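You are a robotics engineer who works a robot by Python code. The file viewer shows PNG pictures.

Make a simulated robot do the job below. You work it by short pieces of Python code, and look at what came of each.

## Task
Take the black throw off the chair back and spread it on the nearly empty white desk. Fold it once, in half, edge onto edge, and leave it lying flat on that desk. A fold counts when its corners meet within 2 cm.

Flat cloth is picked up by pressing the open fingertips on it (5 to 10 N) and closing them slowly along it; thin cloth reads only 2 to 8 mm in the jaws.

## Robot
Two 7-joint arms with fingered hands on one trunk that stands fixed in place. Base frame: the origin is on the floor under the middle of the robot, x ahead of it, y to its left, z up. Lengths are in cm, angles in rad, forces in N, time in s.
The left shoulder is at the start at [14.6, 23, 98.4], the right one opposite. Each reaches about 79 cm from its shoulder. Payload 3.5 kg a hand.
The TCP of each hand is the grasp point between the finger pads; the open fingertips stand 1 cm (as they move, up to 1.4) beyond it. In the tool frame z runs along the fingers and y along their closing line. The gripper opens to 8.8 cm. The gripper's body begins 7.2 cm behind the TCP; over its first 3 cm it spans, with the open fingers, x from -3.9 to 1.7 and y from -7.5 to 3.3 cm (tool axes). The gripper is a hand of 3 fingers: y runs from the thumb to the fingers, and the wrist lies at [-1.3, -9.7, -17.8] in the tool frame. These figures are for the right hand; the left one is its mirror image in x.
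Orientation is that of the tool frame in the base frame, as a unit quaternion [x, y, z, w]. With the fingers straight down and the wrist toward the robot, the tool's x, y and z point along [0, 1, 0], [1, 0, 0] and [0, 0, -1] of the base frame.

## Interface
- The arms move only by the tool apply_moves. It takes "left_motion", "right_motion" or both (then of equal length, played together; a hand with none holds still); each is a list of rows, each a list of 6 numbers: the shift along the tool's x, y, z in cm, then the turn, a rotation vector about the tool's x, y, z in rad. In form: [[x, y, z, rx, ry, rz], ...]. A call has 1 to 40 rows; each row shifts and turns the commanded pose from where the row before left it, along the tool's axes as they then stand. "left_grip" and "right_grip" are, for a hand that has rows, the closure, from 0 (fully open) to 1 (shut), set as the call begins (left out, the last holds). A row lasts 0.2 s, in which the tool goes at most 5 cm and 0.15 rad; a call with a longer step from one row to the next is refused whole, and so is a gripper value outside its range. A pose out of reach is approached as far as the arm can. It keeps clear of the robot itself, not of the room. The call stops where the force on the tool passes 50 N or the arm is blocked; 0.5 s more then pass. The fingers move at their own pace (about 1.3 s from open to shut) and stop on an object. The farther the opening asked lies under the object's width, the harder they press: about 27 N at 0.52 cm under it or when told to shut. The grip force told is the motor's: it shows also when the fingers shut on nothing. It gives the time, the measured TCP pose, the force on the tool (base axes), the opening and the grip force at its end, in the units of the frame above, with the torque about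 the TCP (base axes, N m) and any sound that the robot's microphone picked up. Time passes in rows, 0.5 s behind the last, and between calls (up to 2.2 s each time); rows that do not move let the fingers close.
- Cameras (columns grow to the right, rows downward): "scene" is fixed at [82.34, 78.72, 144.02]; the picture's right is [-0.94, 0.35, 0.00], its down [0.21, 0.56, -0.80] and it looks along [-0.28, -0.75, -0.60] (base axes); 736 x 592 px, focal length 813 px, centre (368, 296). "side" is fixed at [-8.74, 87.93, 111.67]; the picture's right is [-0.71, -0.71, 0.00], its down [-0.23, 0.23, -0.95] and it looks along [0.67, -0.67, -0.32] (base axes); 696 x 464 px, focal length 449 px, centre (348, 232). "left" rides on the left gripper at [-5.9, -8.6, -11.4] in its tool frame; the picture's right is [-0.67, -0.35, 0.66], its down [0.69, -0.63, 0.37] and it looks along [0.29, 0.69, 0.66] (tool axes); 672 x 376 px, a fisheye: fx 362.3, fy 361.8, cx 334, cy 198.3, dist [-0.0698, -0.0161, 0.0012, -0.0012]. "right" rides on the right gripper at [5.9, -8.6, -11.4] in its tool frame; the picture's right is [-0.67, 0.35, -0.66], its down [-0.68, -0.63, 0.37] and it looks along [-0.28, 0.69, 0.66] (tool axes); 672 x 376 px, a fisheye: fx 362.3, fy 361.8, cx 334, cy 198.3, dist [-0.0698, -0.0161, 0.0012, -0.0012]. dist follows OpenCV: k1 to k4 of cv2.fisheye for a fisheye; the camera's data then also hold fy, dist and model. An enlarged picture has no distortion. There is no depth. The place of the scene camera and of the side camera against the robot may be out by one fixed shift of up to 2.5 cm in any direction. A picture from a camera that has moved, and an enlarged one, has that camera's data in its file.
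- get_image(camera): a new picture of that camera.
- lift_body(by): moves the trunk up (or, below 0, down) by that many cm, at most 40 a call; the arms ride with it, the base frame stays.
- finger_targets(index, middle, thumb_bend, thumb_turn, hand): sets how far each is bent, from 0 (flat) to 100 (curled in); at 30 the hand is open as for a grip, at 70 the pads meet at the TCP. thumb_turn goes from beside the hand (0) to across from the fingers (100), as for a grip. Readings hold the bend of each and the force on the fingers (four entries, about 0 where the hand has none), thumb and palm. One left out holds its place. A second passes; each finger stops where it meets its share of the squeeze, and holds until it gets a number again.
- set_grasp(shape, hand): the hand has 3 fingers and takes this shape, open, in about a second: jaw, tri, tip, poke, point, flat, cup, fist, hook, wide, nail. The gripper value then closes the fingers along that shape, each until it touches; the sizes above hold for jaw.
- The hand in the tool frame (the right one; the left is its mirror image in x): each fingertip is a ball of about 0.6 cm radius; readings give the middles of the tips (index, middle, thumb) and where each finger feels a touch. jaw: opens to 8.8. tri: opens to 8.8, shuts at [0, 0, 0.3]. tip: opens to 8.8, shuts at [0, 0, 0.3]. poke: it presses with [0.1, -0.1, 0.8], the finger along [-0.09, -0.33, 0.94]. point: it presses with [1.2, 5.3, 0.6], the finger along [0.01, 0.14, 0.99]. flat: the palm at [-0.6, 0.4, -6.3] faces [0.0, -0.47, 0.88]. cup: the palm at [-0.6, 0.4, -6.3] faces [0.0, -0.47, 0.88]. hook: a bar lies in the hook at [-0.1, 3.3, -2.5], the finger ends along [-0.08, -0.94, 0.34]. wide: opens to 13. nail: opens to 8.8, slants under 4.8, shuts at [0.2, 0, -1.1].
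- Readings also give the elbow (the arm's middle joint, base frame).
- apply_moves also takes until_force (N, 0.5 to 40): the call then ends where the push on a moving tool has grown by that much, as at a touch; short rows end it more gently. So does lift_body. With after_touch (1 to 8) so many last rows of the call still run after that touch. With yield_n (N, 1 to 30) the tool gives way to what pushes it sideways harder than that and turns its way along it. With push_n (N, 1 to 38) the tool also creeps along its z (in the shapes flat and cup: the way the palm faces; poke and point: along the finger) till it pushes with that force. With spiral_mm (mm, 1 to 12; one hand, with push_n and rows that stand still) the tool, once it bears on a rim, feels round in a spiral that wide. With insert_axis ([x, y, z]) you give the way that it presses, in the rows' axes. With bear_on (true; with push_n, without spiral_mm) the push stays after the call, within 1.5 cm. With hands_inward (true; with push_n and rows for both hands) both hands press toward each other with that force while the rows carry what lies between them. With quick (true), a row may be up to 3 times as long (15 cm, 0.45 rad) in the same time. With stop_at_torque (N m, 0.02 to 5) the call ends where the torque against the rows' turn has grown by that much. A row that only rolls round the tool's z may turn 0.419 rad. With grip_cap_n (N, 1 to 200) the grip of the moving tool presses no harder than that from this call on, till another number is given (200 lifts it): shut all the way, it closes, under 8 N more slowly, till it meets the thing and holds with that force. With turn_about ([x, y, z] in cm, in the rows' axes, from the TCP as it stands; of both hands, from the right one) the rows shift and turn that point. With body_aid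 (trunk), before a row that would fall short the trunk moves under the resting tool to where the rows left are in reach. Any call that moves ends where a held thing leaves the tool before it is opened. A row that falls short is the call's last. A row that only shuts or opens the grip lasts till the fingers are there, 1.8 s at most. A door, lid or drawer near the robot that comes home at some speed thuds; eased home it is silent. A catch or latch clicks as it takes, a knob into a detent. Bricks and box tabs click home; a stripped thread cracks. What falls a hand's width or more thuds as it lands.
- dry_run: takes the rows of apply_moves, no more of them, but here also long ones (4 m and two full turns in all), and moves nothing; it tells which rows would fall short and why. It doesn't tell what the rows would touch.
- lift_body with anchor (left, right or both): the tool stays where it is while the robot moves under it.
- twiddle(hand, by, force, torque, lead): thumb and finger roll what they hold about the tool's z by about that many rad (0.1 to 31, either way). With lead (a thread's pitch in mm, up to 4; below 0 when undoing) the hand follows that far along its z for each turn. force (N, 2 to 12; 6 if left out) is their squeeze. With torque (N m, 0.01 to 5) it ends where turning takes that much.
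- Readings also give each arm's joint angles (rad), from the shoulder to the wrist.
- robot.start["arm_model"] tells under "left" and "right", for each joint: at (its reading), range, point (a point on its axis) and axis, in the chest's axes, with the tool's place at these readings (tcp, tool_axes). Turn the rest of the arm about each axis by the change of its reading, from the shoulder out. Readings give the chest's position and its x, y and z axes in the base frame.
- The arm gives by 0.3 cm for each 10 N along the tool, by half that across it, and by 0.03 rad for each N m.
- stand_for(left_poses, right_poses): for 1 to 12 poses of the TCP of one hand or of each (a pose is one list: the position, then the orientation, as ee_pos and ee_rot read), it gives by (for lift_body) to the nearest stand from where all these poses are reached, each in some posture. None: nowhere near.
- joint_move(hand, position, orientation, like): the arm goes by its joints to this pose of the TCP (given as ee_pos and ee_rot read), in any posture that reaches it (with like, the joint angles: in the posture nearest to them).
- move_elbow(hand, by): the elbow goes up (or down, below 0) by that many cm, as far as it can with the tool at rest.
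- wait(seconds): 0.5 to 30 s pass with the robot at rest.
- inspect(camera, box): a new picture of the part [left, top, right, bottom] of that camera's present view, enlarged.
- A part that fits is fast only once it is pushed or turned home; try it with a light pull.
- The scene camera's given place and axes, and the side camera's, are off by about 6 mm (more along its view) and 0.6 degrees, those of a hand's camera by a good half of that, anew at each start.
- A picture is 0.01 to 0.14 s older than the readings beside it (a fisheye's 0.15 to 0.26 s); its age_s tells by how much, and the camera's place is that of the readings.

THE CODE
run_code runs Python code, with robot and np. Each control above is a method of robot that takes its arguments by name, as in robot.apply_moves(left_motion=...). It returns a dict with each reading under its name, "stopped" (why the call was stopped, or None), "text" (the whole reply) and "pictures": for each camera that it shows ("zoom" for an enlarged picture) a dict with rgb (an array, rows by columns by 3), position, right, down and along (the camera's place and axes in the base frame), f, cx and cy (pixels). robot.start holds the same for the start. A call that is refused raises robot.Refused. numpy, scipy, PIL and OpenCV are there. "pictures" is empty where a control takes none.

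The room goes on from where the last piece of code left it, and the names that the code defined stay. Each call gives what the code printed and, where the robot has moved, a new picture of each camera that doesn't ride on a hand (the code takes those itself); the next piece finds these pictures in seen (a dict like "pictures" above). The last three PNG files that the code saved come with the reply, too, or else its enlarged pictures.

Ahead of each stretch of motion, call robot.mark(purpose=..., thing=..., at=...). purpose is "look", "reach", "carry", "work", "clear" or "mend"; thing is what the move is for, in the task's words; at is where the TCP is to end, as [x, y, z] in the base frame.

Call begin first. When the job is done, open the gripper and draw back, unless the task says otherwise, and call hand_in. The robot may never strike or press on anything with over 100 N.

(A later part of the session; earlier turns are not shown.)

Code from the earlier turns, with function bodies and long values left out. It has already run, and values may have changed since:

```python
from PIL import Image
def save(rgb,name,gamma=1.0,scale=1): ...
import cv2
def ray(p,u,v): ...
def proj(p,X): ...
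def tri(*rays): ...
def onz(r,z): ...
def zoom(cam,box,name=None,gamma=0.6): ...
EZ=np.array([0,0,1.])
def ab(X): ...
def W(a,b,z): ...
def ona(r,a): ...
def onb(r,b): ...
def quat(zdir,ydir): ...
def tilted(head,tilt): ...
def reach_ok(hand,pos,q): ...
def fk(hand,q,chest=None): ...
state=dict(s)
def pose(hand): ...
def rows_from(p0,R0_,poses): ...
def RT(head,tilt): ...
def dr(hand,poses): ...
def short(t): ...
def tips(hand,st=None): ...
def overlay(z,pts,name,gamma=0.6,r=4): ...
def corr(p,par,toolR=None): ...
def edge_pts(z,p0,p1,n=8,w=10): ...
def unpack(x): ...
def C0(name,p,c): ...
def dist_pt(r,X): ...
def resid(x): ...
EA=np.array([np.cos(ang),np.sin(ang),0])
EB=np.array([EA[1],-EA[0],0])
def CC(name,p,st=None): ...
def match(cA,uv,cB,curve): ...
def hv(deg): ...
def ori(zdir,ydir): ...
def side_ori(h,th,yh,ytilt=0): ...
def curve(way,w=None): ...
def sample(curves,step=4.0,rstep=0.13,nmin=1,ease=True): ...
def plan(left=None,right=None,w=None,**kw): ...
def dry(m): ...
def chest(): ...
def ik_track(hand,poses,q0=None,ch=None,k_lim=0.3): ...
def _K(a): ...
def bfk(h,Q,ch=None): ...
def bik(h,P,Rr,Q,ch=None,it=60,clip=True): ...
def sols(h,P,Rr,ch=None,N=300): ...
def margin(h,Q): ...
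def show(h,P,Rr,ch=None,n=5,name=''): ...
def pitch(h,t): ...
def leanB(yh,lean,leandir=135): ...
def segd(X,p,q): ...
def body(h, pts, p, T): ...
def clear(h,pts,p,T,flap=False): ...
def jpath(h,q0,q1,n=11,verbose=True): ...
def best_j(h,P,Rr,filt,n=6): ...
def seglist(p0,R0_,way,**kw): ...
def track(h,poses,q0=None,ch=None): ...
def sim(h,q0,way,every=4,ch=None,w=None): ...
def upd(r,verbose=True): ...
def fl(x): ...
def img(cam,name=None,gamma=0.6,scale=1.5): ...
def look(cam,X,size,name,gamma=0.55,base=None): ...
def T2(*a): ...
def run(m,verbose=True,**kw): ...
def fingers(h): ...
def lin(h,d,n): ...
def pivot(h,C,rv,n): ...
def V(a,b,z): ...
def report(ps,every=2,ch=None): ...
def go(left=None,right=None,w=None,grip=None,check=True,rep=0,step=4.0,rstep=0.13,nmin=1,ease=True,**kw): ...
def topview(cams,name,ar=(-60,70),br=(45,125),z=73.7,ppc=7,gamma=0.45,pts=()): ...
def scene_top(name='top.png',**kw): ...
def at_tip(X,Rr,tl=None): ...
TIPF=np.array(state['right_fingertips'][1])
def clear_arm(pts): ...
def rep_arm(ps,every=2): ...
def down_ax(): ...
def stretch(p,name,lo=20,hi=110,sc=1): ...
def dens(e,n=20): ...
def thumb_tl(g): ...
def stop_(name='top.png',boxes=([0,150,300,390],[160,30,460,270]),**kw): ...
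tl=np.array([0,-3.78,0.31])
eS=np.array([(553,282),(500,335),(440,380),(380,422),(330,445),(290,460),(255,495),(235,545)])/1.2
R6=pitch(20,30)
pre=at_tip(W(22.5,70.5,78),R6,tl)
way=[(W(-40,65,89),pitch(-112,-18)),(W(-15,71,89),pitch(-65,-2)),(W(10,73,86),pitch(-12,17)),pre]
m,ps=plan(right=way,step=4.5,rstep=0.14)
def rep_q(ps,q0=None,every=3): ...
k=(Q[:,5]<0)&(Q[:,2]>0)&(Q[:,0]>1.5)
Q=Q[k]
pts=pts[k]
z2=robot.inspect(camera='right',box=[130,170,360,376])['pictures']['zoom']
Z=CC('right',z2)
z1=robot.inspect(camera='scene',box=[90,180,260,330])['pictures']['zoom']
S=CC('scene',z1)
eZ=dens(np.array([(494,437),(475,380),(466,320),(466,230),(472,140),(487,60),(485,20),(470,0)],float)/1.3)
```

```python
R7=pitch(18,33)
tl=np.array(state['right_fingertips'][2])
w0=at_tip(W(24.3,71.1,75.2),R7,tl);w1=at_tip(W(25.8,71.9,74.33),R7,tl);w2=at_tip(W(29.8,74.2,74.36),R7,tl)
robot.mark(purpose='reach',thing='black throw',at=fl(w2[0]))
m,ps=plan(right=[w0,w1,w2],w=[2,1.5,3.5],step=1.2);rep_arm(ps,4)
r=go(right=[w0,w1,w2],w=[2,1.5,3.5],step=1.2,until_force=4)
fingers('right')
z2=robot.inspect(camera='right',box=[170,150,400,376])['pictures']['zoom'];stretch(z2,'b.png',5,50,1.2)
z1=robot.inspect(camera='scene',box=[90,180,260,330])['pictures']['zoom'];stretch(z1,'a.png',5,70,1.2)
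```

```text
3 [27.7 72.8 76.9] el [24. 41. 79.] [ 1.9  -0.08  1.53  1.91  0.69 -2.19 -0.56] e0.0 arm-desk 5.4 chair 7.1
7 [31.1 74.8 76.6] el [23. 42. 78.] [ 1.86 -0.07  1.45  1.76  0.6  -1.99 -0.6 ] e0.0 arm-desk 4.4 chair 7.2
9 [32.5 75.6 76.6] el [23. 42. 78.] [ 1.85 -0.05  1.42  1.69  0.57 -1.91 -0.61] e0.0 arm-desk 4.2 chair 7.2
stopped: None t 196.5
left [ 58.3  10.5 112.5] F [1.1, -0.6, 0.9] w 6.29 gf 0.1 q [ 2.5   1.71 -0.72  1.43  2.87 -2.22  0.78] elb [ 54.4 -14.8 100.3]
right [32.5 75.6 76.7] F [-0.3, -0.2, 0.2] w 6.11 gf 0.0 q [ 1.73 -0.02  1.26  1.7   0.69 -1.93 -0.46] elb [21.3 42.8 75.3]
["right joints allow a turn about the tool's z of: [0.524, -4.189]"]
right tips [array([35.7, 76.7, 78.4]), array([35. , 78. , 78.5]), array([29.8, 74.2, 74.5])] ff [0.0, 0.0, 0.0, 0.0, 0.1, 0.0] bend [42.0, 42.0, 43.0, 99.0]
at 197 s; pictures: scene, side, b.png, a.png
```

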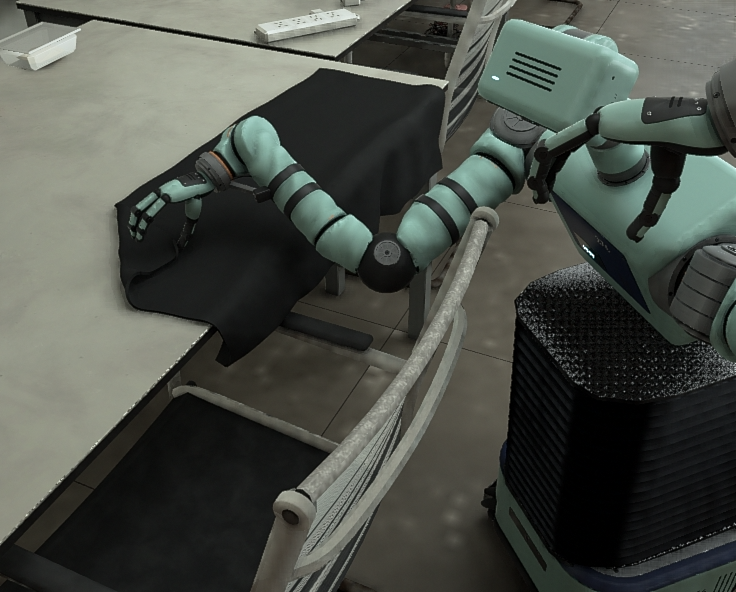

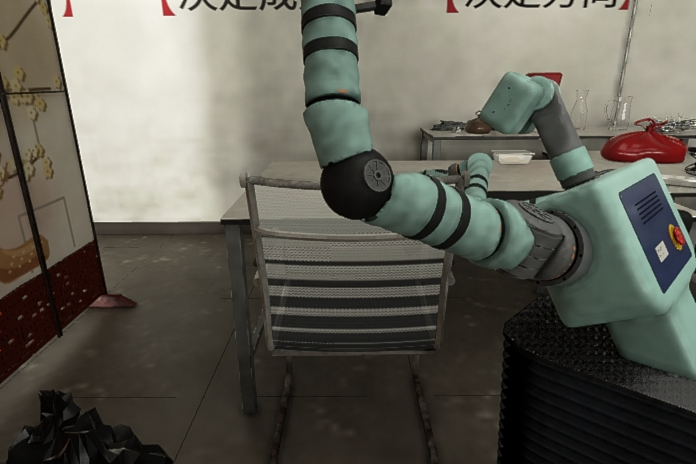

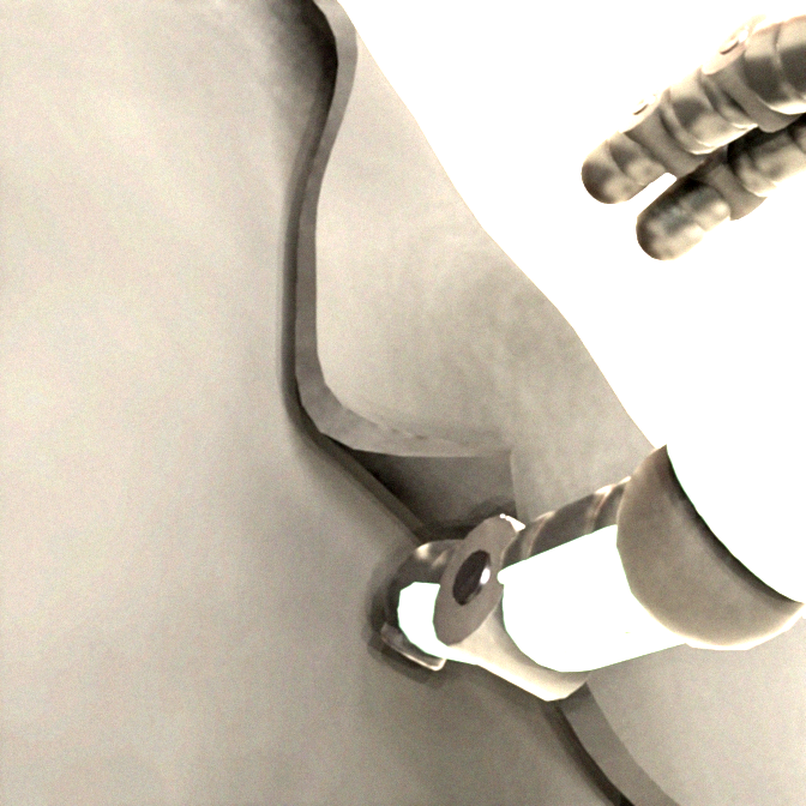

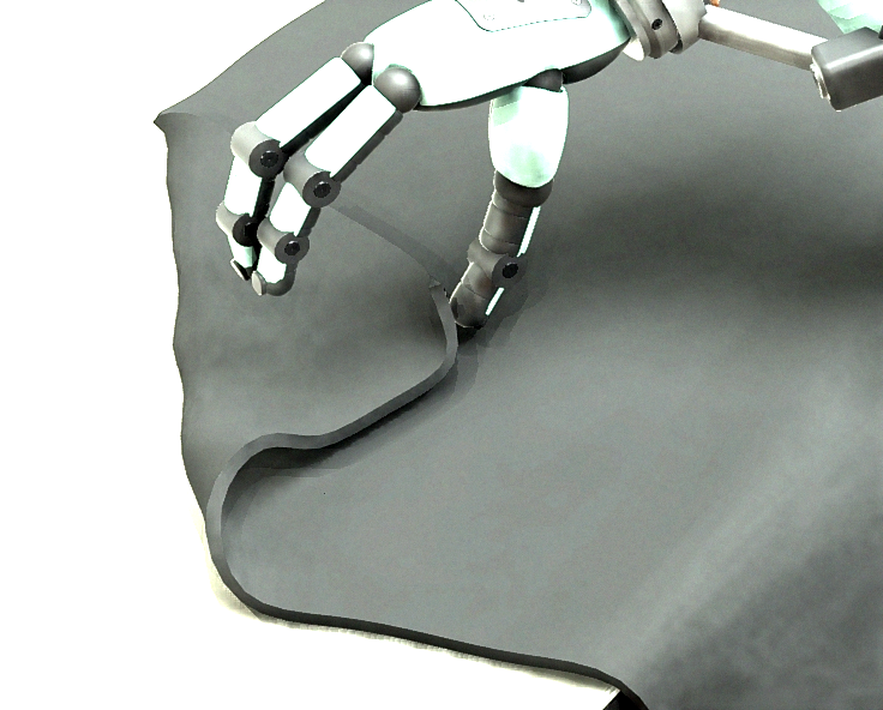

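```python
robot.mark(purpose='reach',thing='black throw',at=fl(pose('right')[0]+pose('right')[1].apply([0,-2.7,0])))
rows=[[0,-0.15,0,0,0,0]]+[[0,-0.32,0,0,0,0]]*8+[[0]*6]
r=run({'right_motion':rows},right_grip=1.0)
fingers('right')
z2=robot.inspect(camera='right',box=[220,150,400,330])['pictures']['zoom'];stretch(z2,'b.png',5,60,1.2)
z1=robot.inspect(camera='scene',box=[110,190,230,300])['pictures']['zoom'];stretch(z1,'a.png',5,70,1.2)
```

```text
stopped: None t 199.0
left [ 58.3  10.5 112.5] F [-0.2, 0.1, -0.4] w 6.29 gf 0.1 q [ 2.5   1.71 -0.72  1.43  2.87 -2.22  0.78] elb [ 54.4 -14.8 100.3]
right [30.5 74.6 75.2] F [-0.9, -0.4, 0.3] w 0.0 gf 5.2 q [ 1.63 -0.03  1.21  1.79  0.81 -2.   -0.39] elb [20.  42.1 72.6]
["right joints allow a turn about the tool's z of: [0.698, -4.189]"]
right tips [array([31.2, 74.3, 75.1]), array([30.5, 75.6, 74.9]), array([29.8, 74.2, 74.3])] ff [0.1, 0.0, 0.0, 0.0, 0.0, 0.1] bend [70.0, 71.0, 68.0, 100.0]
at 200 s; pictures: scene, side, b.png, a.png
```

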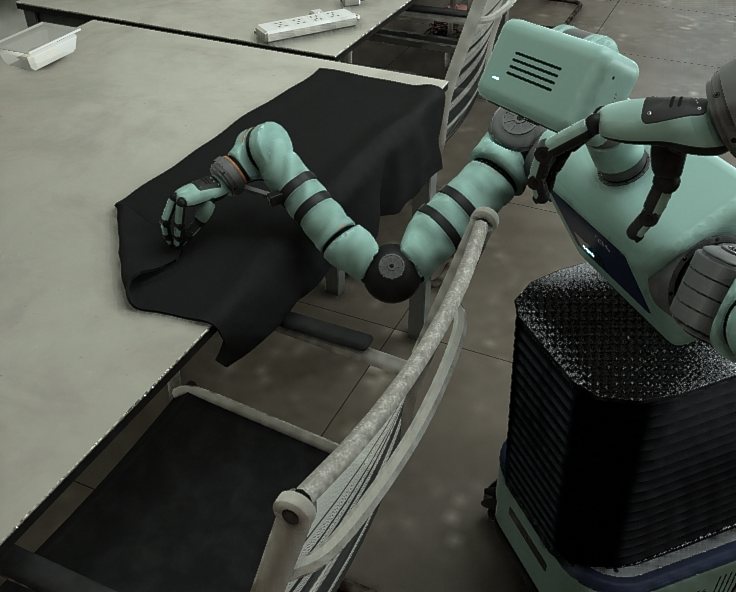

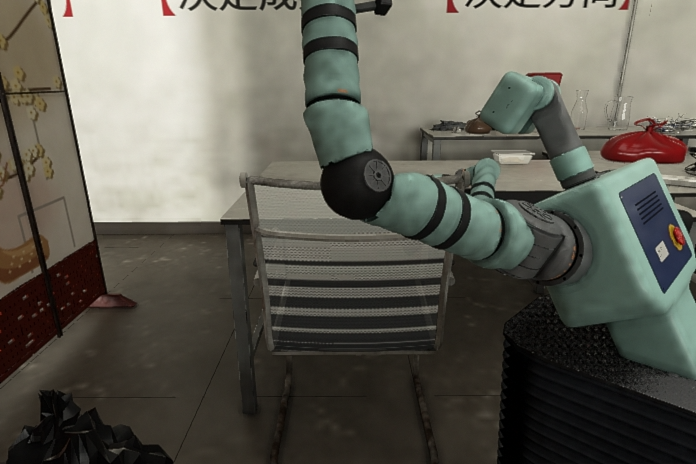

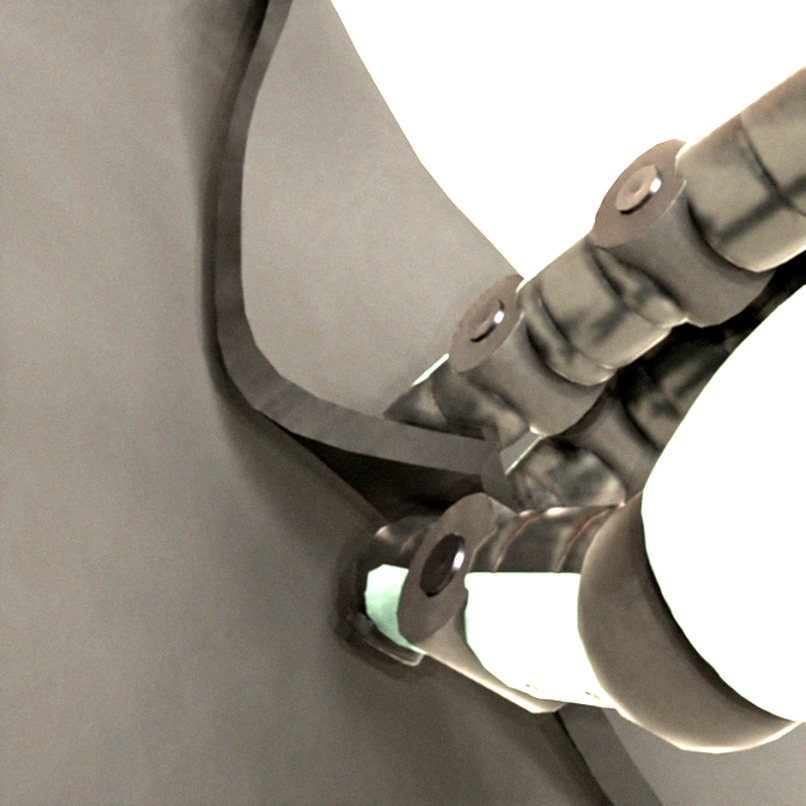

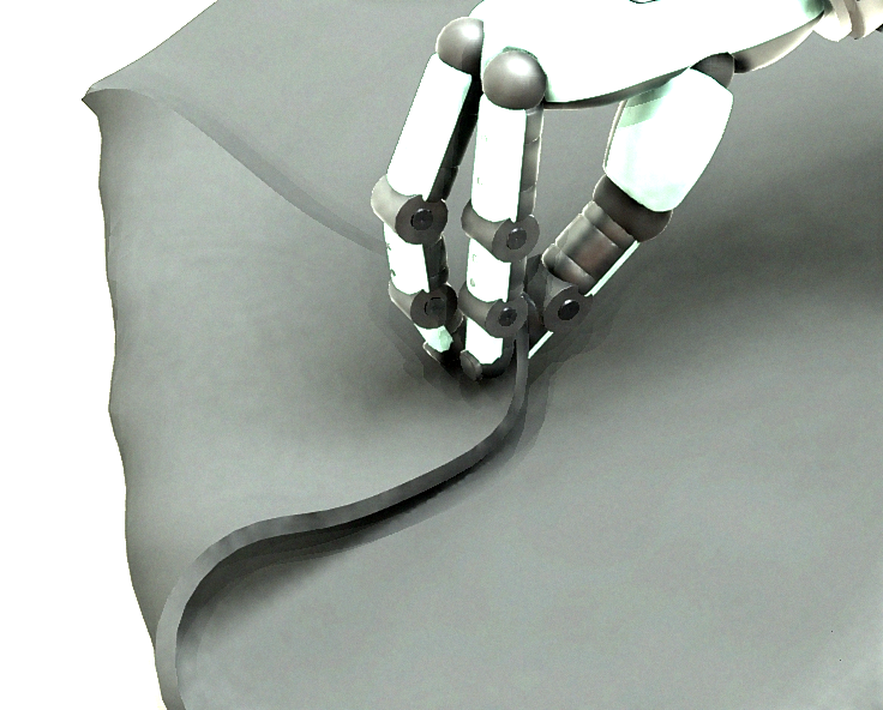

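```python
upd(robot.move_elbow(hand='right',by=14))
R8=pitch(-6,40)
way=[(W(31.8,76.5,80),pitch(14,33)),(W(35.5,83,83.3),pitch(6,35)),(W(39.8,89.3,80.3),pitch(-3,38)),(W(41.4,91.4,76),R8)]
robot.mark(purpose='work',thing='black throw',at=fl(way[-1][0]))
m,ps=plan(right=way,step=2.2);rep_arm(ps,3)
if state['right_grip_force']>15: r=go(right=way,step=2.2)
z1=robot.inspect(camera='scene',box=[0,130,330,390])['pictures']['zoom'];stretch(z1,'a.png',5,70,1.3)
zw=robot.inspect(camera='right',box=[0,330,560,376])['pictures']['zoom'];stretch(zw,'b.png',10,55,1.3)
```

```text
stopped: None t 201.8
left [ 58.9  10.3 112.3] F [0.3, 0.3, 0.3] w 6.29 gf 0.0 q [ 2.49  1.72 -0.72  1.42  2.87 -2.23  0.76] elb [ 54.8 -14.5 100.4]
right [30.9 74.6 75.3] F [0.4, -1.7, 3.1] w 0.0 gf 26.6 q [ 1.1   1.41 -0.44  1.76  1.1  -0.61  0.69] elb [-13.   58.1  82.2]
['right hand out of reach, approached as far as the arm can: row 1', 'the right forearm leant on something, up to 185 N']
2 [31.5 76.  79.2] el [-11.  59.  83.] [ 1.23  1.4  -0.46  1.7   1.17 -0.72  0.7 ] e0.0 arm-desk 4.5 chair 9.9
5 [33.4 79.5 82.3] el [-7. 60. 84.] [ 1.39  1.31 -0.5   1.54  1.16 -0.82  0.7 ] e0.0 arm-desk 4.5 chair 13.9
8 [36.5 84.6 83.1] el [-2. 60. 83.] [ 1.55  1.14 -0.54  1.27  1.04 -0.82  0.65] e0.0 arm-desk 4.1 chair 17.7
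11 [39.5 88.9 80.6] el [ 4. 59. 82.] [ 1.65  0.97 -0.57  0.95  0.83 -0.68  0.63] e0.0 arm-desk 3.6 chair 16.3
14 [41.1 91.  77.2] el [ 7. 58. 82.] [ 1.69  0.85 -0.59  0.72  0.67 -0.51  0.63] e0.0 arm-desk 3.2 chair 13.1
15 [41.4 91.4 76. ] el [ 8. 57. 82.] [ 1.69  0.82 -0.6   0.66  0.61 -0.45  0.64] e0.0 arm-desk 2.8 chair 12.0
stopped: None t 206.5
left [ 58.5  10.5 112.5] F [0.1, -0.3, 0.3] w 6.29 gf 0.0 q [ 2.5   1.71 -0.72  1.43  2.87 -2.22  0.78] elb [ 54.8 -14.6 100.3]
right [41.2 91.3 75.7] F [-1.5, -0.7, 0.0] w 0.0 gf 26.5 q [ 1.66  0.84 -0.56  0.72  0.62 -0.48  0.64] elb [ 7.3 57.6 81.3]
["right joints allow a turn about the tool's z of: [0.873, 0.0]"]
at 207 s; pictures: scene, side, a.png, b.png
```

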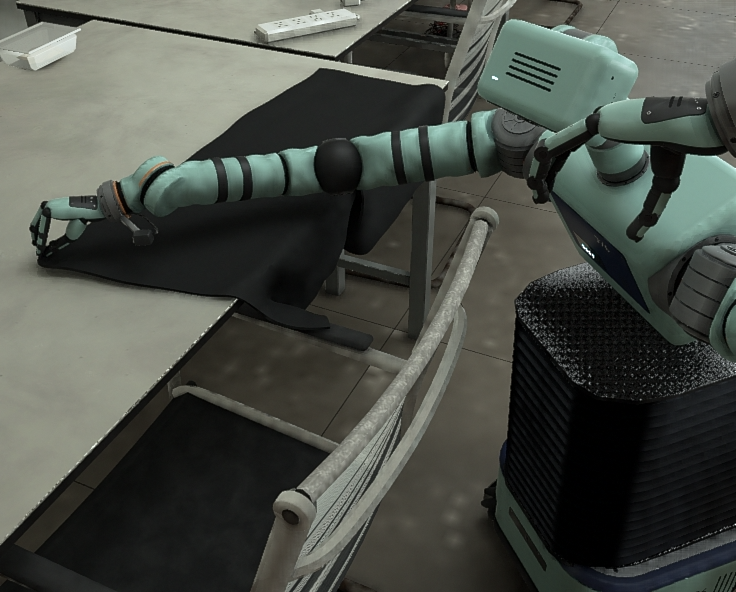

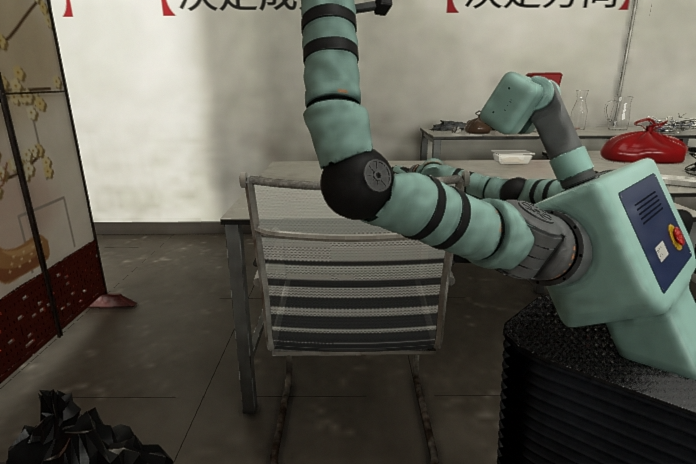

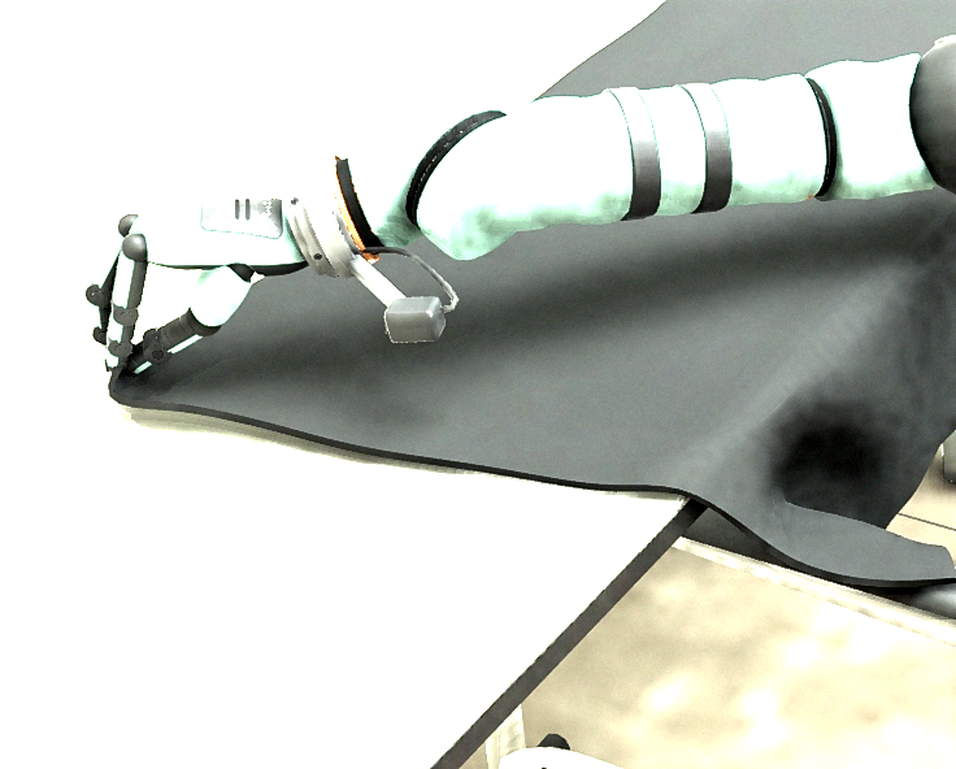

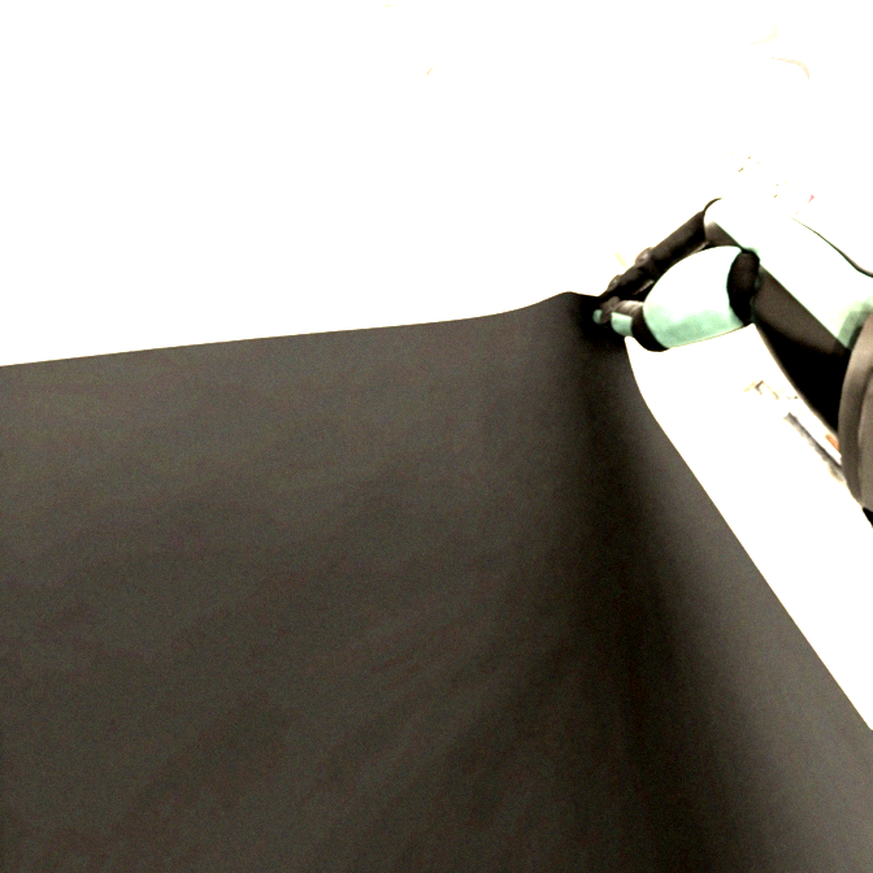

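```python
now=robot.get_image(camera='scene')['pictures']['scene']['rgb'].astype(float)
st=robot.start['pictures']['scene']['rgb'].astype(float)
d=np.abs(cv2.GaussianBlur(now,(0,0),1)-cv2.GaussianBlur(st,(0,0),1)).max(2)
Image.fromarray(np.clip(d*6,0,255).astype(np.uint8)).resize((1104,888)).save('a.png')
now=robot.get_image(camera='side')['pictures']['side']['rgb'].astype(float)
st=robot.start['pictures']['side']['rgb'].astype(float)
d=np.abs(cv2.GaussianBlur(now,(0,0),1)-cv2.GaussianBlur(st,(0,0),1)).max(2)
Image.fromarray(np.clip(d*6,0,255).astype(np.uint8)).resize((1044,696)).save('b.png')
cs=stop_()
```

```text
at 207 s; pictures: a.png, b.png, top.png
```

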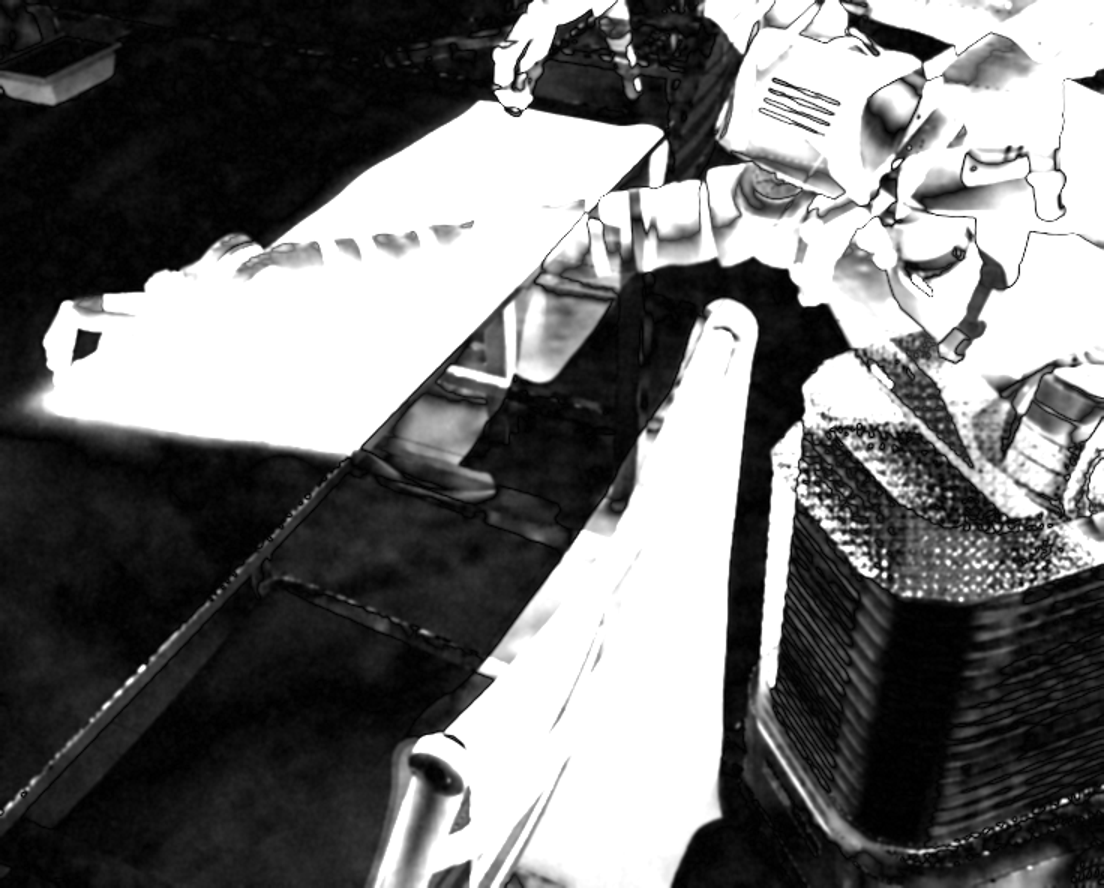

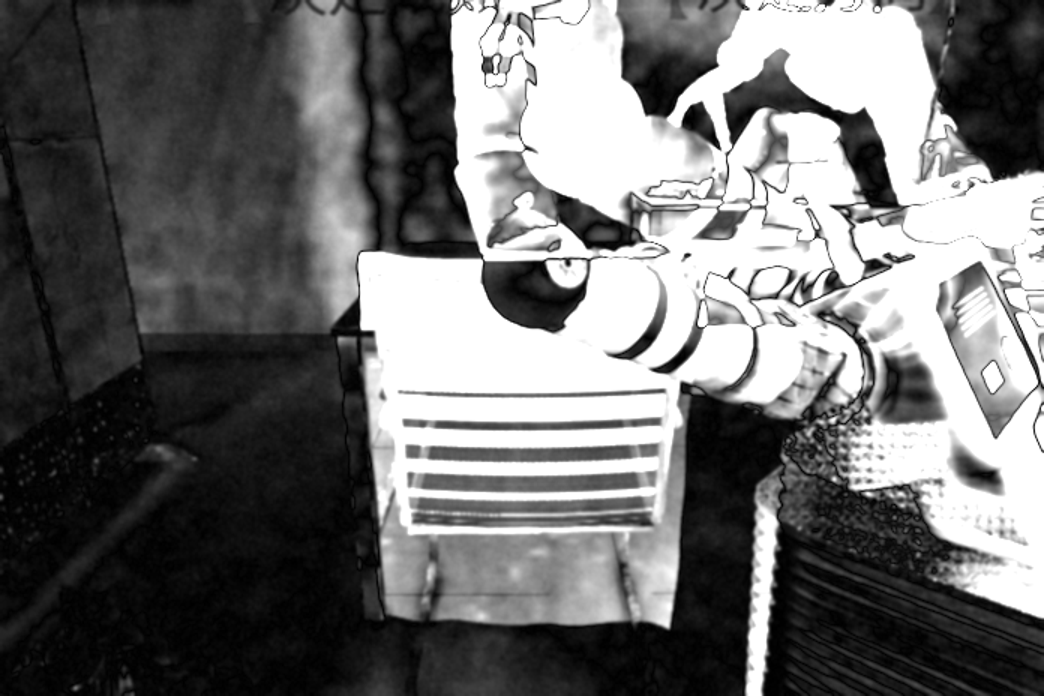

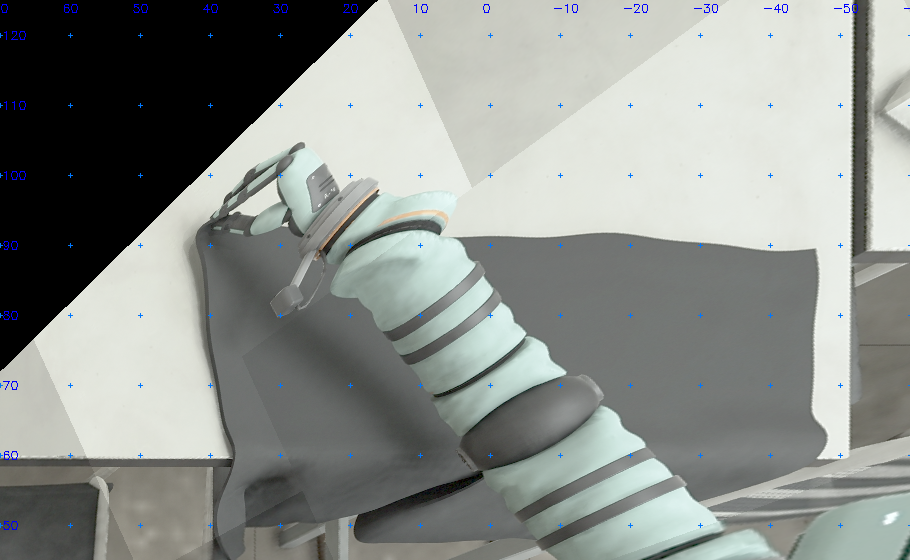

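```python
p0,Rn=pose('right')
robot.mark(purpose='clear',thing='black throw',at=fl(p0+12*EZ-2*EB-1*EA))
way=[(p0+1.8*EZ,Rn),(p0+12*EZ-2*EB-1*EA,pitch(-6,32))]
m,ps=plan(right=way,w=[4,5],step=2.2,ease=False);rep_arm(ps,2)
r=go(right=way,w=[4,5],step=2.2,ease=False,grip=0.4)
z1=robot.inspect(camera='scene',box=[0,130,400,400])['pictures']['zoom'];stretch(z1,'a.png',5,70,1.3)
cs=stop_()
print(TIPF)
```

```text
Traceback (most recent call last):
  File "code109", line 4, in <module>
    m,ps=plan(right=way,w=[4,5],step=2.2,ease=False);rep_arm(ps,2)
         ~~~~^^^^^^^^^^^^^^^^^^^^^^^^^^^^^^^^^^^^^^^
  File "code14", line 25, in plan
    out=sample([curve([pose(h)]+list(x),w) for h,x in hs],**kw)
                ~~~~~^^^^^^^^^^^^^^^^^^^^^
  File "code14", line 11, in curve
    t=np.r_[0,np.cumsum(w)];t/=t[-1]
                            ^^^^^^^^
numpy._core._exceptions._UFuncOutputCastingError: Cannot cast ufunc 'divide' output from dtype('float64') to dtype('int64') with casting rule 'same_kind'
at 207 s; pictures: none, as the robot has not moved
```

```python
p0,Rn=pose('right')
way=[(p0+1.8*EZ,Rn),(p0+12*EZ-2*EB-1*EA,pitch(-6,32))]
m,ps=plan(right=way,w=[4.,5.],step=3,ease=False);rep_arm(ps,2)
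r=go(right=way,w=[4.,5.],step=3,ease=False,grip=0.4)
z1=robot.inspect(camera='scene',box=[0,130,400,400])['pictures']['zoom'];stretch(z1,'a.png',5,70,1.3)
cs=stop_()
print(TIPF)
```

```text
1 [41.2 91.3 76.3] el [ 8. 57. 82.] [ 1.69  0.82 -0.57  0.67  0.64 -0.46  0.61] e0.0 arm-desk 2.8 chair 12.3
3 [41.2 91.3 77.5] el [ 8. 57. 82.] [ 1.7   0.83 -0.58  0.68  0.67 -0.49  0.6 ] e0.0 arm-desk 3.4 chair 13.3
5 [41.  90.9 80.2] el [ 8. 58. 84.] [ 1.76  0.86 -0.58  0.69  0.79 -0.62  0.55] e0.0 arm-desk 5.2 chair 16.3
7 [40.5 89.9 84.9] el [ 8. 58. 86.] [ 1.84  0.88 -0.56  0.73  0.9  -0.82  0.55] e0.0 arm-desk 7.7 chair 20.4
8 [40.2 89.3 87.7] el [ 8. 58. 88.] [ 1.9   0.89 -0.56  0.72  0.95 -0.92  0.54] e0.0 arm-desk 9.3 chair 22.7
stopped: None t 209.4
left [ 58.4  10.5 112.5] F [-0.4, 0.9, 0.6] w 6.29 gf 0.0 q [ 2.49  1.72 -0.72  1.44  2.87 -2.22  0.77] elb [ 54.9 -14.6 100.5]
right [40.2 89.2 88. ] F [-0.1, -1.1, -0.1] w 5.17 gf 0.0 q [ 1.9   0.91 -0.57  0.76  0.96 -0.94  0.57] elb [ 7.8 58.  88.2]
["right joints allow a turn about the tool's z of: [0.873, -0.349]"]
[-0.94  8.96 -1.77]
at 209 s; pictures: scene, side, a.png, top.png
```

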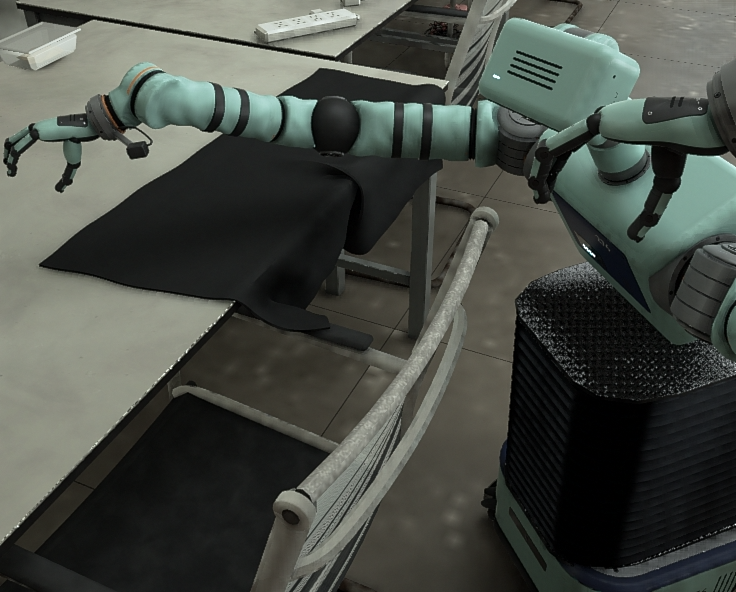

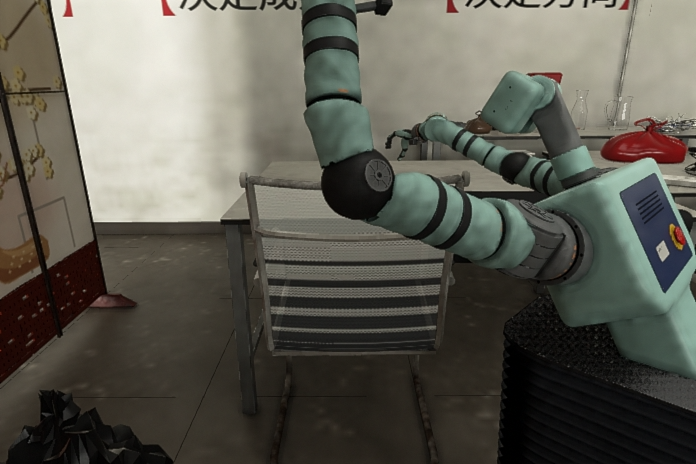

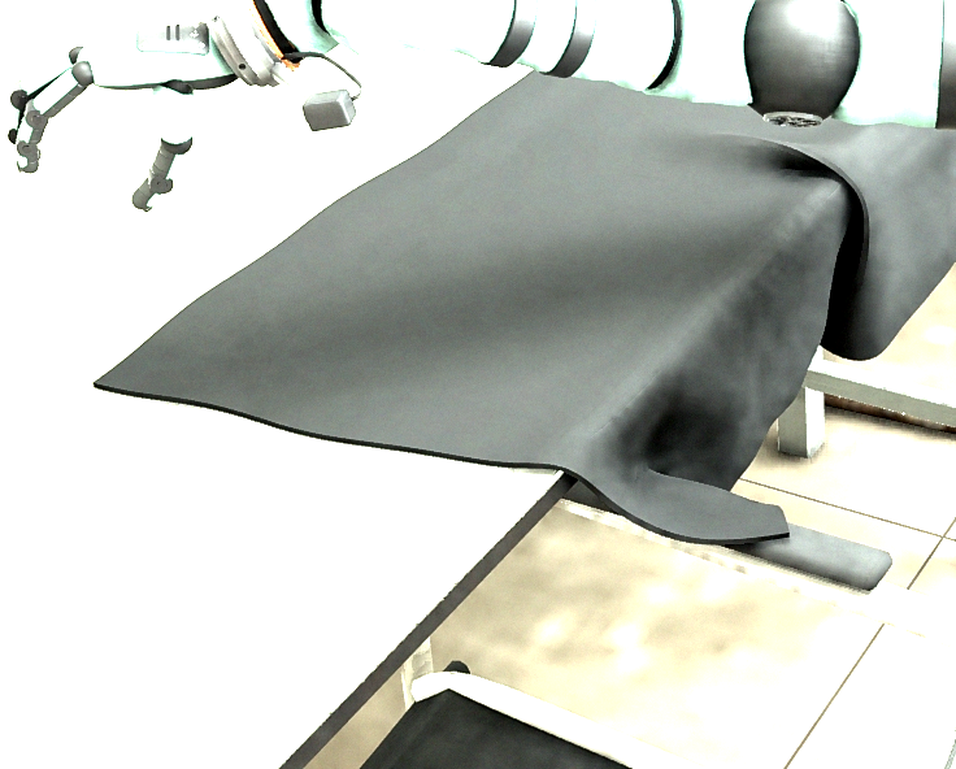

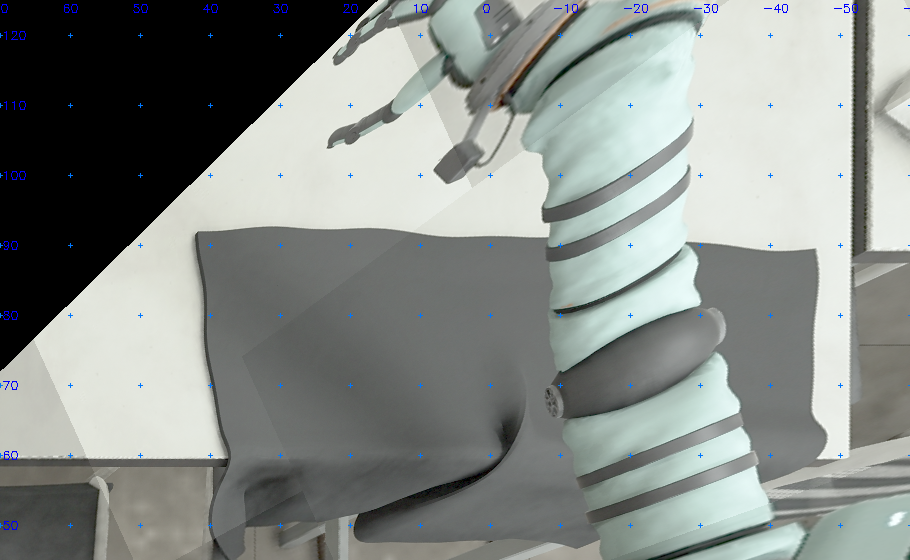

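```python
def hrad(a,b): return np.degrees(np.arctan2(a+3.1,b-29.8))-45
def fam(P,Rr,n=7,N=500,name=''):
    Q,pts=sols('right',P,Rr,N=N);k=Q[:,5]<0;Q=Q[k];pts=pts[k];print(name,ab(P),len(Q))
    if not len(Q): return
    sh=pts[0,1];wr=pts[0,5];u=(wr-sh)/np.linalg.norm(wr-sh);up=EZ-u*(u@EZ);up/=np.linalg.norm(up);rt=np.cross(u,up)
    sw=np.degrees(np.arctan2((pts[:,3]-sh)@rt,(pts[:,3]-sh)@up))
    for t in (20,45,70,95,-95,-70,-45):
        j=np.argmin(abs(sw-t))
        if abs(sw[j]-t)<15: print('   sw%4.0f'%sw[j],Q[j].round(2),'el',ab(pts[j,3]).round(0),'m',margin('right',Q[j]).min().round(2),'desk',clear_arm(pts[j]))
for a,b,pt in [(29,87,-5),(29,102,8),(-32,85,-8),(-32,103,8),(-3,104,5)]:
    fam(*at_tip(W(a,b,74.3),pitch(hrad(a,b),pt)),name=str((a,b,pt)))
```

```text
(29, 87, -5) [25.4 78.6 73.3] 136
   sw  48 [-0.59  2.57  0.77  1.19  2.16 -0.89  0.91] el [-2. 55. 99.] m 0.0 desk 12.9
   sw  70 [-0.96  2.47  1.42  1.17  1.85 -1.17  1.05] el [-4. 57. 95.] m 0.1 desk 12.9
   sw  95 [ 1.69  1.35 -0.94  1.4   1.63 -1.52  1.2 ] el [-6. 60. 88.] m 1.11 desk 9.3
   sw -96 [ 2.17  0.06  1.68  1.41 -0.7  -1.54 -0.31] el [24. 44. 88.] m 0.46 desk 11.1
   sw -68 [ 2.45  0.16  2.11  1.4  -1.15 -1.16 -0.54] el [23. 44. 96.] m 0.45 desk 12.9
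   sw -46 [ 2.62  0.32  2.43  1.39 -1.54 -0.84 -0.62] el [ 20.  45. 102.] m 0.13 desk 12.9
(29, 102, 8) [26.4 93.7 71.3] 147
   sw  21 [ 2.2   0.95 -2.57  0.5   2.75 -0.63  0.35] el [ 7. 58. 92.] m 0.0 desk 8.6
   sw  44 [ 2.11  1.03 -2.1   0.51  2.26 -0.72  0.51] el [ 6. 59. 91.] m 0.46 desk 8.6
   sw  70 [ 1.99  1.06 -1.61  0.51  1.85 -0.85  0.6 ] el [ 5. 59. 89.] m 0.48 desk 8.6
   sw  96 [ 1.85  1.03 -1.09  0.51  1.48 -0.98  0.61] el [ 5. 59. 87.] m 0.47 desk 8.2
   sw -96 [ 2.02  0.56  1.71  0.51 -0.92 -0.99 -0.09] el [13. 55. 87.] m 0.48 desk 8.2
   sw -73 [ 2.11  0.59  2.08  0.51 -1.32 -0.87 -0.16] el [13. 56. 89.] m 0.47 desk 8.6
   sw -46 [ 2.19  0.67  2.51  0.5  -1.86 -0.72 -0.15] el [12. 56. 91.] m 0.05 desk 8.6
(-32, 85, -8) [-26.9  77.4  73.8] 168
   sw  21 [ 0.72  2.46 -1.34  1.53  2.61 -0.57  0.67] el [-19.  46. 107.] m 0.11 desk 13.7
   sw  44 [ 1.28  2.42 -1.52  1.54  2.13 -0.84  1.04] el [-25.  44. 103.] m 0.14 desk 13.7
   sw  69 [ 1.91  2.44 -1.74  1.54  1.86 -1.21  1.21] el [-29.  42.  97.] m 0.13 desk 13.7
   sw  96 [-0.63  1.32  1.25  1.5   1.7  -1.64  1.36] el [-32.  43.  89.] m 0.52 desk 12.0
   sw -97 [ 1.92  0.96  1.74  1.54 -0.71 -1.65 -0.31] el [ 2. 60. 88.] m 0.82 desk 9.2
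   sw -70 [ 2.3   1.04  1.85  1.53 -1.15 -1.23 -0.55] el [ 1. 58. 97.] m 0.66 desk 13.7
   sw -47 [ 2.63  1.12  1.91  1.52 -1.53 -0.89 -0.63] el [ -2.  56. 103.] m 0.34 desk 13.7
(-32, 103, 8) [-27.9  95.3  71.3] 154
   sw  22 [ 2.03  1.74 -2.57  0.57  2.67 -0.61  0.39] el [-16.  57.  93.] m 0.0 desk 8.6
   sw  45 [ 1.47  1.81 -1.68  0.6   2.26 -0.7   0.56] el [-18.  56.  92.] m 0.56 desk 8.6
   sw  70 [ 0.79  1.76 -0.68  0.57  1.95 -0.83  0.66] el [-19.  56.  90.] m 0.54 desk 8.6
   sw  94 [ 0.6   1.64 -0.05  0.56  1.56 -0.99  0.69] el [-20.  55.  87.] m 0.52 desk 8.1
   sw -94 [ 1.7   1.27  2.    0.59 -0.96 -0.99 -0.14] el [-9. 60. 87.] m 0.55 desk 8.1
   sw -75 [ 1.82  1.32  2.19  0.58 -1.26 -0.89 -0.2 ] el [-9. 60. 89.] m 0.38 desk 8.6
   sw -45 [ 2.02  1.43  2.53  0.57 -1.86 -0.7  -0.2 ] el [-10.  59.  92.] m 0.03 desk 8.6
(-3, 104, 5) [-2.1 95.2 71.8] 168
   sw  17 [-0.69  2.45  0.09  0.79  2.86 -0.55  0.42] el [-6. 57. 96.] m 0.0 desk 9.6
   sw  47 [-0.94  2.26  0.88  0.77  2.1  -0.75  0.77] el [-11.  57.  94.] m 0.21 desk 9.6
   sw  70 [ 1.63  1.69 -1.3   1.01  1.66 -0.96  0.96] el [-14.  58.  92.] m 0.87 desk 9.6
   sw  95 [ 1.13  1.56 -0.46  0.99  1.44 -1.19  0.95] el [-15.  58.  87.] m 0.95 desk 7.9
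   sw -95 [ 1.95  0.73  1.75  1.01 -0.72 -1.21 -0.28] el [ 8. 58. 87.] m 0.82 desk 7.7
   sw -71 [ 2.15  0.79  2.03  1.01 -1.1  -0.97 -0.45] el [ 8. 58. 92.] m 0.53 desk 9.6
   sw -46 [ 2.34  0.92  2.34  1.   -1.58 -0.7  -0.53] el [ 5. 58. 96.] m 0.23 desk 9.6
at 209 s; pictures: none, as the robot has not moved
```

```python
def swiv(pts):
    sh=pts[1];wr=pts[5];u=(wr-sh)/np.linalg.norm(wr-sh);up=EZ-u*(u@EZ);up/=np.linalg.norm(up);rt=np.cross(u,up)
    return np.degrees(np.arctan2((pts[3]-sh)@rt,(pts[3]-sh)@up))
def pick(P,Rr,sw,near=None,N=900):
    Q,pts=sols('right',P,Rr,N=N);k=Q[:,5]<0;Q=Q[k];pts=pts[k]
    s=np.array([swiv(p) for p in pts]);near=np.array(state['right_joint angles'] if near is None else near)
    c=abs(s-sw)/10+0.5*abs(Q-near).sum(1);j=c.argmin();return Q[j]
def jp(q1,q0=None,n=9):
    q0=np.array(state['right_joint angles'] if q0 is None else q0)
    Q=np.linspace(q0,q1,n);p,T,pts,_=bfk('right',Q)
    for i in range(n): print('  ',ab(p[i]),'tipF',ab(p[i]+T[i]@TIPF),'el',ab(pts[i,3]).round(0),'sw%.0f'%swiv(pts[i]),'desk',clear_arm(pts[i]),'chair',clear('right',pts[i],p[i],T[i])['chair'])
def rep_q(ps,q0=None,every=3):
    tr_=track('right',ps['right'],q0=q0)
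    for i in sorted(set(list(range(every-1,len(tr_),every))+[len(tr_)-1])):
        q,pts,e,er=tr_[i];print(i,ab(ps['right'][i][0]),'el',ab(pts[3]).round(0),'sw%.0f'%swiv(pts),q.round(2),'e%.1f'%e,'desk',clear_arm(pts),'chair',clear('right',pts,ps['right'][i][0],ps['right'][i][1].as_matrix())['chair'])
    return tr_[-1][0]
Ra=pitch(-16,-4);Rb=pitch(-19,8)
hov=at_tip(W(30,87,79),Ra)
qa=pick(*hov,72);print(qa.round(2));jp(qa)
pts_=sample([curve([hov,at_tip(W(30,87,74.3),Ra),at_tip(W(31,101.3,74.3),Rb)],[3.,10.])],step=1.5)[0]
rep_q({'right':pts_},qa)
```

```text
[ 2.26  1.4  -1.69  1.37  1.83 -1.29  1.16]
   [40.  89.  88.7] tipF [43.4 94.7 95. ] el [ 8. 58. 88.] sw126 desk 9.6 chair 23.4
   [40.1 87.4 90.3] tipF [43.8 93.1 96.5] el [ 7. 58. 90.] sw119 desk 11.0 chair 25.1
   [39.9 85.8 90.8] tipF [43.7 91.7 96.8] el [ 5. 59. 91.] sw111 desk 12.4 chair 25.2
   [39.1 84.4 90.3] tipF [43.2 90.5 95.8] el [ 4. 59. 93.] sw104 desk 13.6 chair 24.0
   [37.8 83.2 88.9] tipF [42.1 89.6 93.8] el [ 3. 59. 94.] sw97 desk 14.6 chair 22.1
   [35.9 82.1 86.7] tipF [40.3 89.  91. ] el [ 1. 59. 95.] sw91 desk 15.4 chair 19.7
   [33.3 81.1 84.1] tipF [37.6 88.5 87.4] el [-1. 59. 96.] sw85 desk 16.1 chair 17.1
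   [30.1 80.  81.1] tipF [34.2 87.9 83.4] el [-2. 59. 96.] sw80 desk 16.7 chair 14.6
   [26.4 78.6 77.9] tipF [30. 87. 79.] el [-4. 59. 97.] sw75 desk 17.2 chair 12.7
2 [26.4 78.6 74.8] el [-4. 59. 96.] sw73 [ 2.21  1.4  -1.7   1.39  1.78 -1.21  1.18] e0.0 desk 14.2 chair 10.3
5 [26.4 78.7 72.9] el [-4. 59. 95.] sw71 [ 2.18  1.4  -1.71  1.41  1.72 -1.15  1.2 ] e0.0 desk 12.2 chair 9.0
8 [26.6 80.2 72.2] el [-4. 59. 95.] sw71 [ 2.15  1.39 -1.72  1.39  1.64 -1.09  1.21] e0.0 desk 11.0 chair 9.2
11 [27.  83.5 71.7] el [-3. 60. 94.] sw70 [ 2.11  1.34 -1.71  1.25  1.61 -1.    1.14] e0.0 desk 10.0 chair 11.2
14 [27.5 87.8 71.4] el [-0. 60. 92.] sw70 [ 2.06  1.25 -1.68  1.01  1.65 -0.91  0.97] e0.0 desk 9.2 chair 14.4
17 [27.9 91.9 71.3] el [ 4. 59. 90.] sw72 [ 2.    1.1  -1.6   0.65  1.77 -0.86  0.69] e0.0 desk 8.7 chair 16.1
18 [28.1 93.1 71.3] el [ 6. 59. 89.] sw74 [ 1.98  1.01 -1.55  0.46  1.84 -0.86  0.55] e0.0 desk 8.6 chair 16.7
at 209 s; pictures: none, as the robot has not moved
```

```python
robot.mark(purpose='reach',thing='black throw',at=fl(at_tip(W(30,87,74.3),Ra)[0]))
upd(robot.set_grasp(shape='flat',hand='right'),False)
r=robot.joint_move(hand='right',position=fl(hov[0]),orientation=fl(hov[1].as_quat()),like=fl(qa));upd(r);fingers('right')
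ok=ab(state['right_elbow'])[2]>90
if ok:
    tz=min(t[2] for t in tips('right'))
    r=run({'right_motion':lin('right',[0,0,-(tz-73.9)],8)},until_force=3);fingers('right')
```

```text
stopped: None t 212.1
left [ 58.4  10.7 112.4] F [-1.0, -0.3, -0.4] w 6.29 gf 0.1 q [ 2.49  1.71 -0.72  1.43  2.87 -2.22  0.77] elb [ 54.9 -14.4 100.6]
right [26.5 78.7 77.6] F [0.0, -0.2, 0.7] w 0.02 gf 0.0 q [ 2.21  1.42 -1.59  1.39  1.81 -1.34  1.18] elb [-4.9 58.9 96.2]
right tips [array([31.4, 85.4, 79. ]), array([30.1, 86.9, 78.8]), array([31.9, 81.4, 81.3])] ff [0.1, 0.0, 0.0, 0.1, 0.0, 0.0] bend [0.0, 0.0, 70.0, 0.0]
stopped: None t 215.1
left [ 58.4  10.6 112.5] F [0.1, 0.2, -0.2] w 6.29 gf 0.1 q [ 2.49  1.71 -0.72  1.43  2.87 -2.22  0.77] elb [ 54.8 -14.5 100.3]
right [26.4 78.5 72.9] F [-1.2, -0.4, 1.4] w 0.02 gf 0.1 q [ 2.11  1.42 -1.59  1.42  1.72 -1.22  1.21] elb [-5.3 59.3 94.3]
["right joints allow a turn about the tool's z of: [1.571, -1.396]"]
right tips [array([31.2, 85.3, 74.3]), array([30.1, 86.9, 74.1]), array([31.8, 81.3, 76.5])] ff [0.0, 0.1, 0.0, 0.1, 0.0, 0.0] bend [0.0, 0.0, 70.0, 0.0]
at 215 s; pictures: scene, side
```

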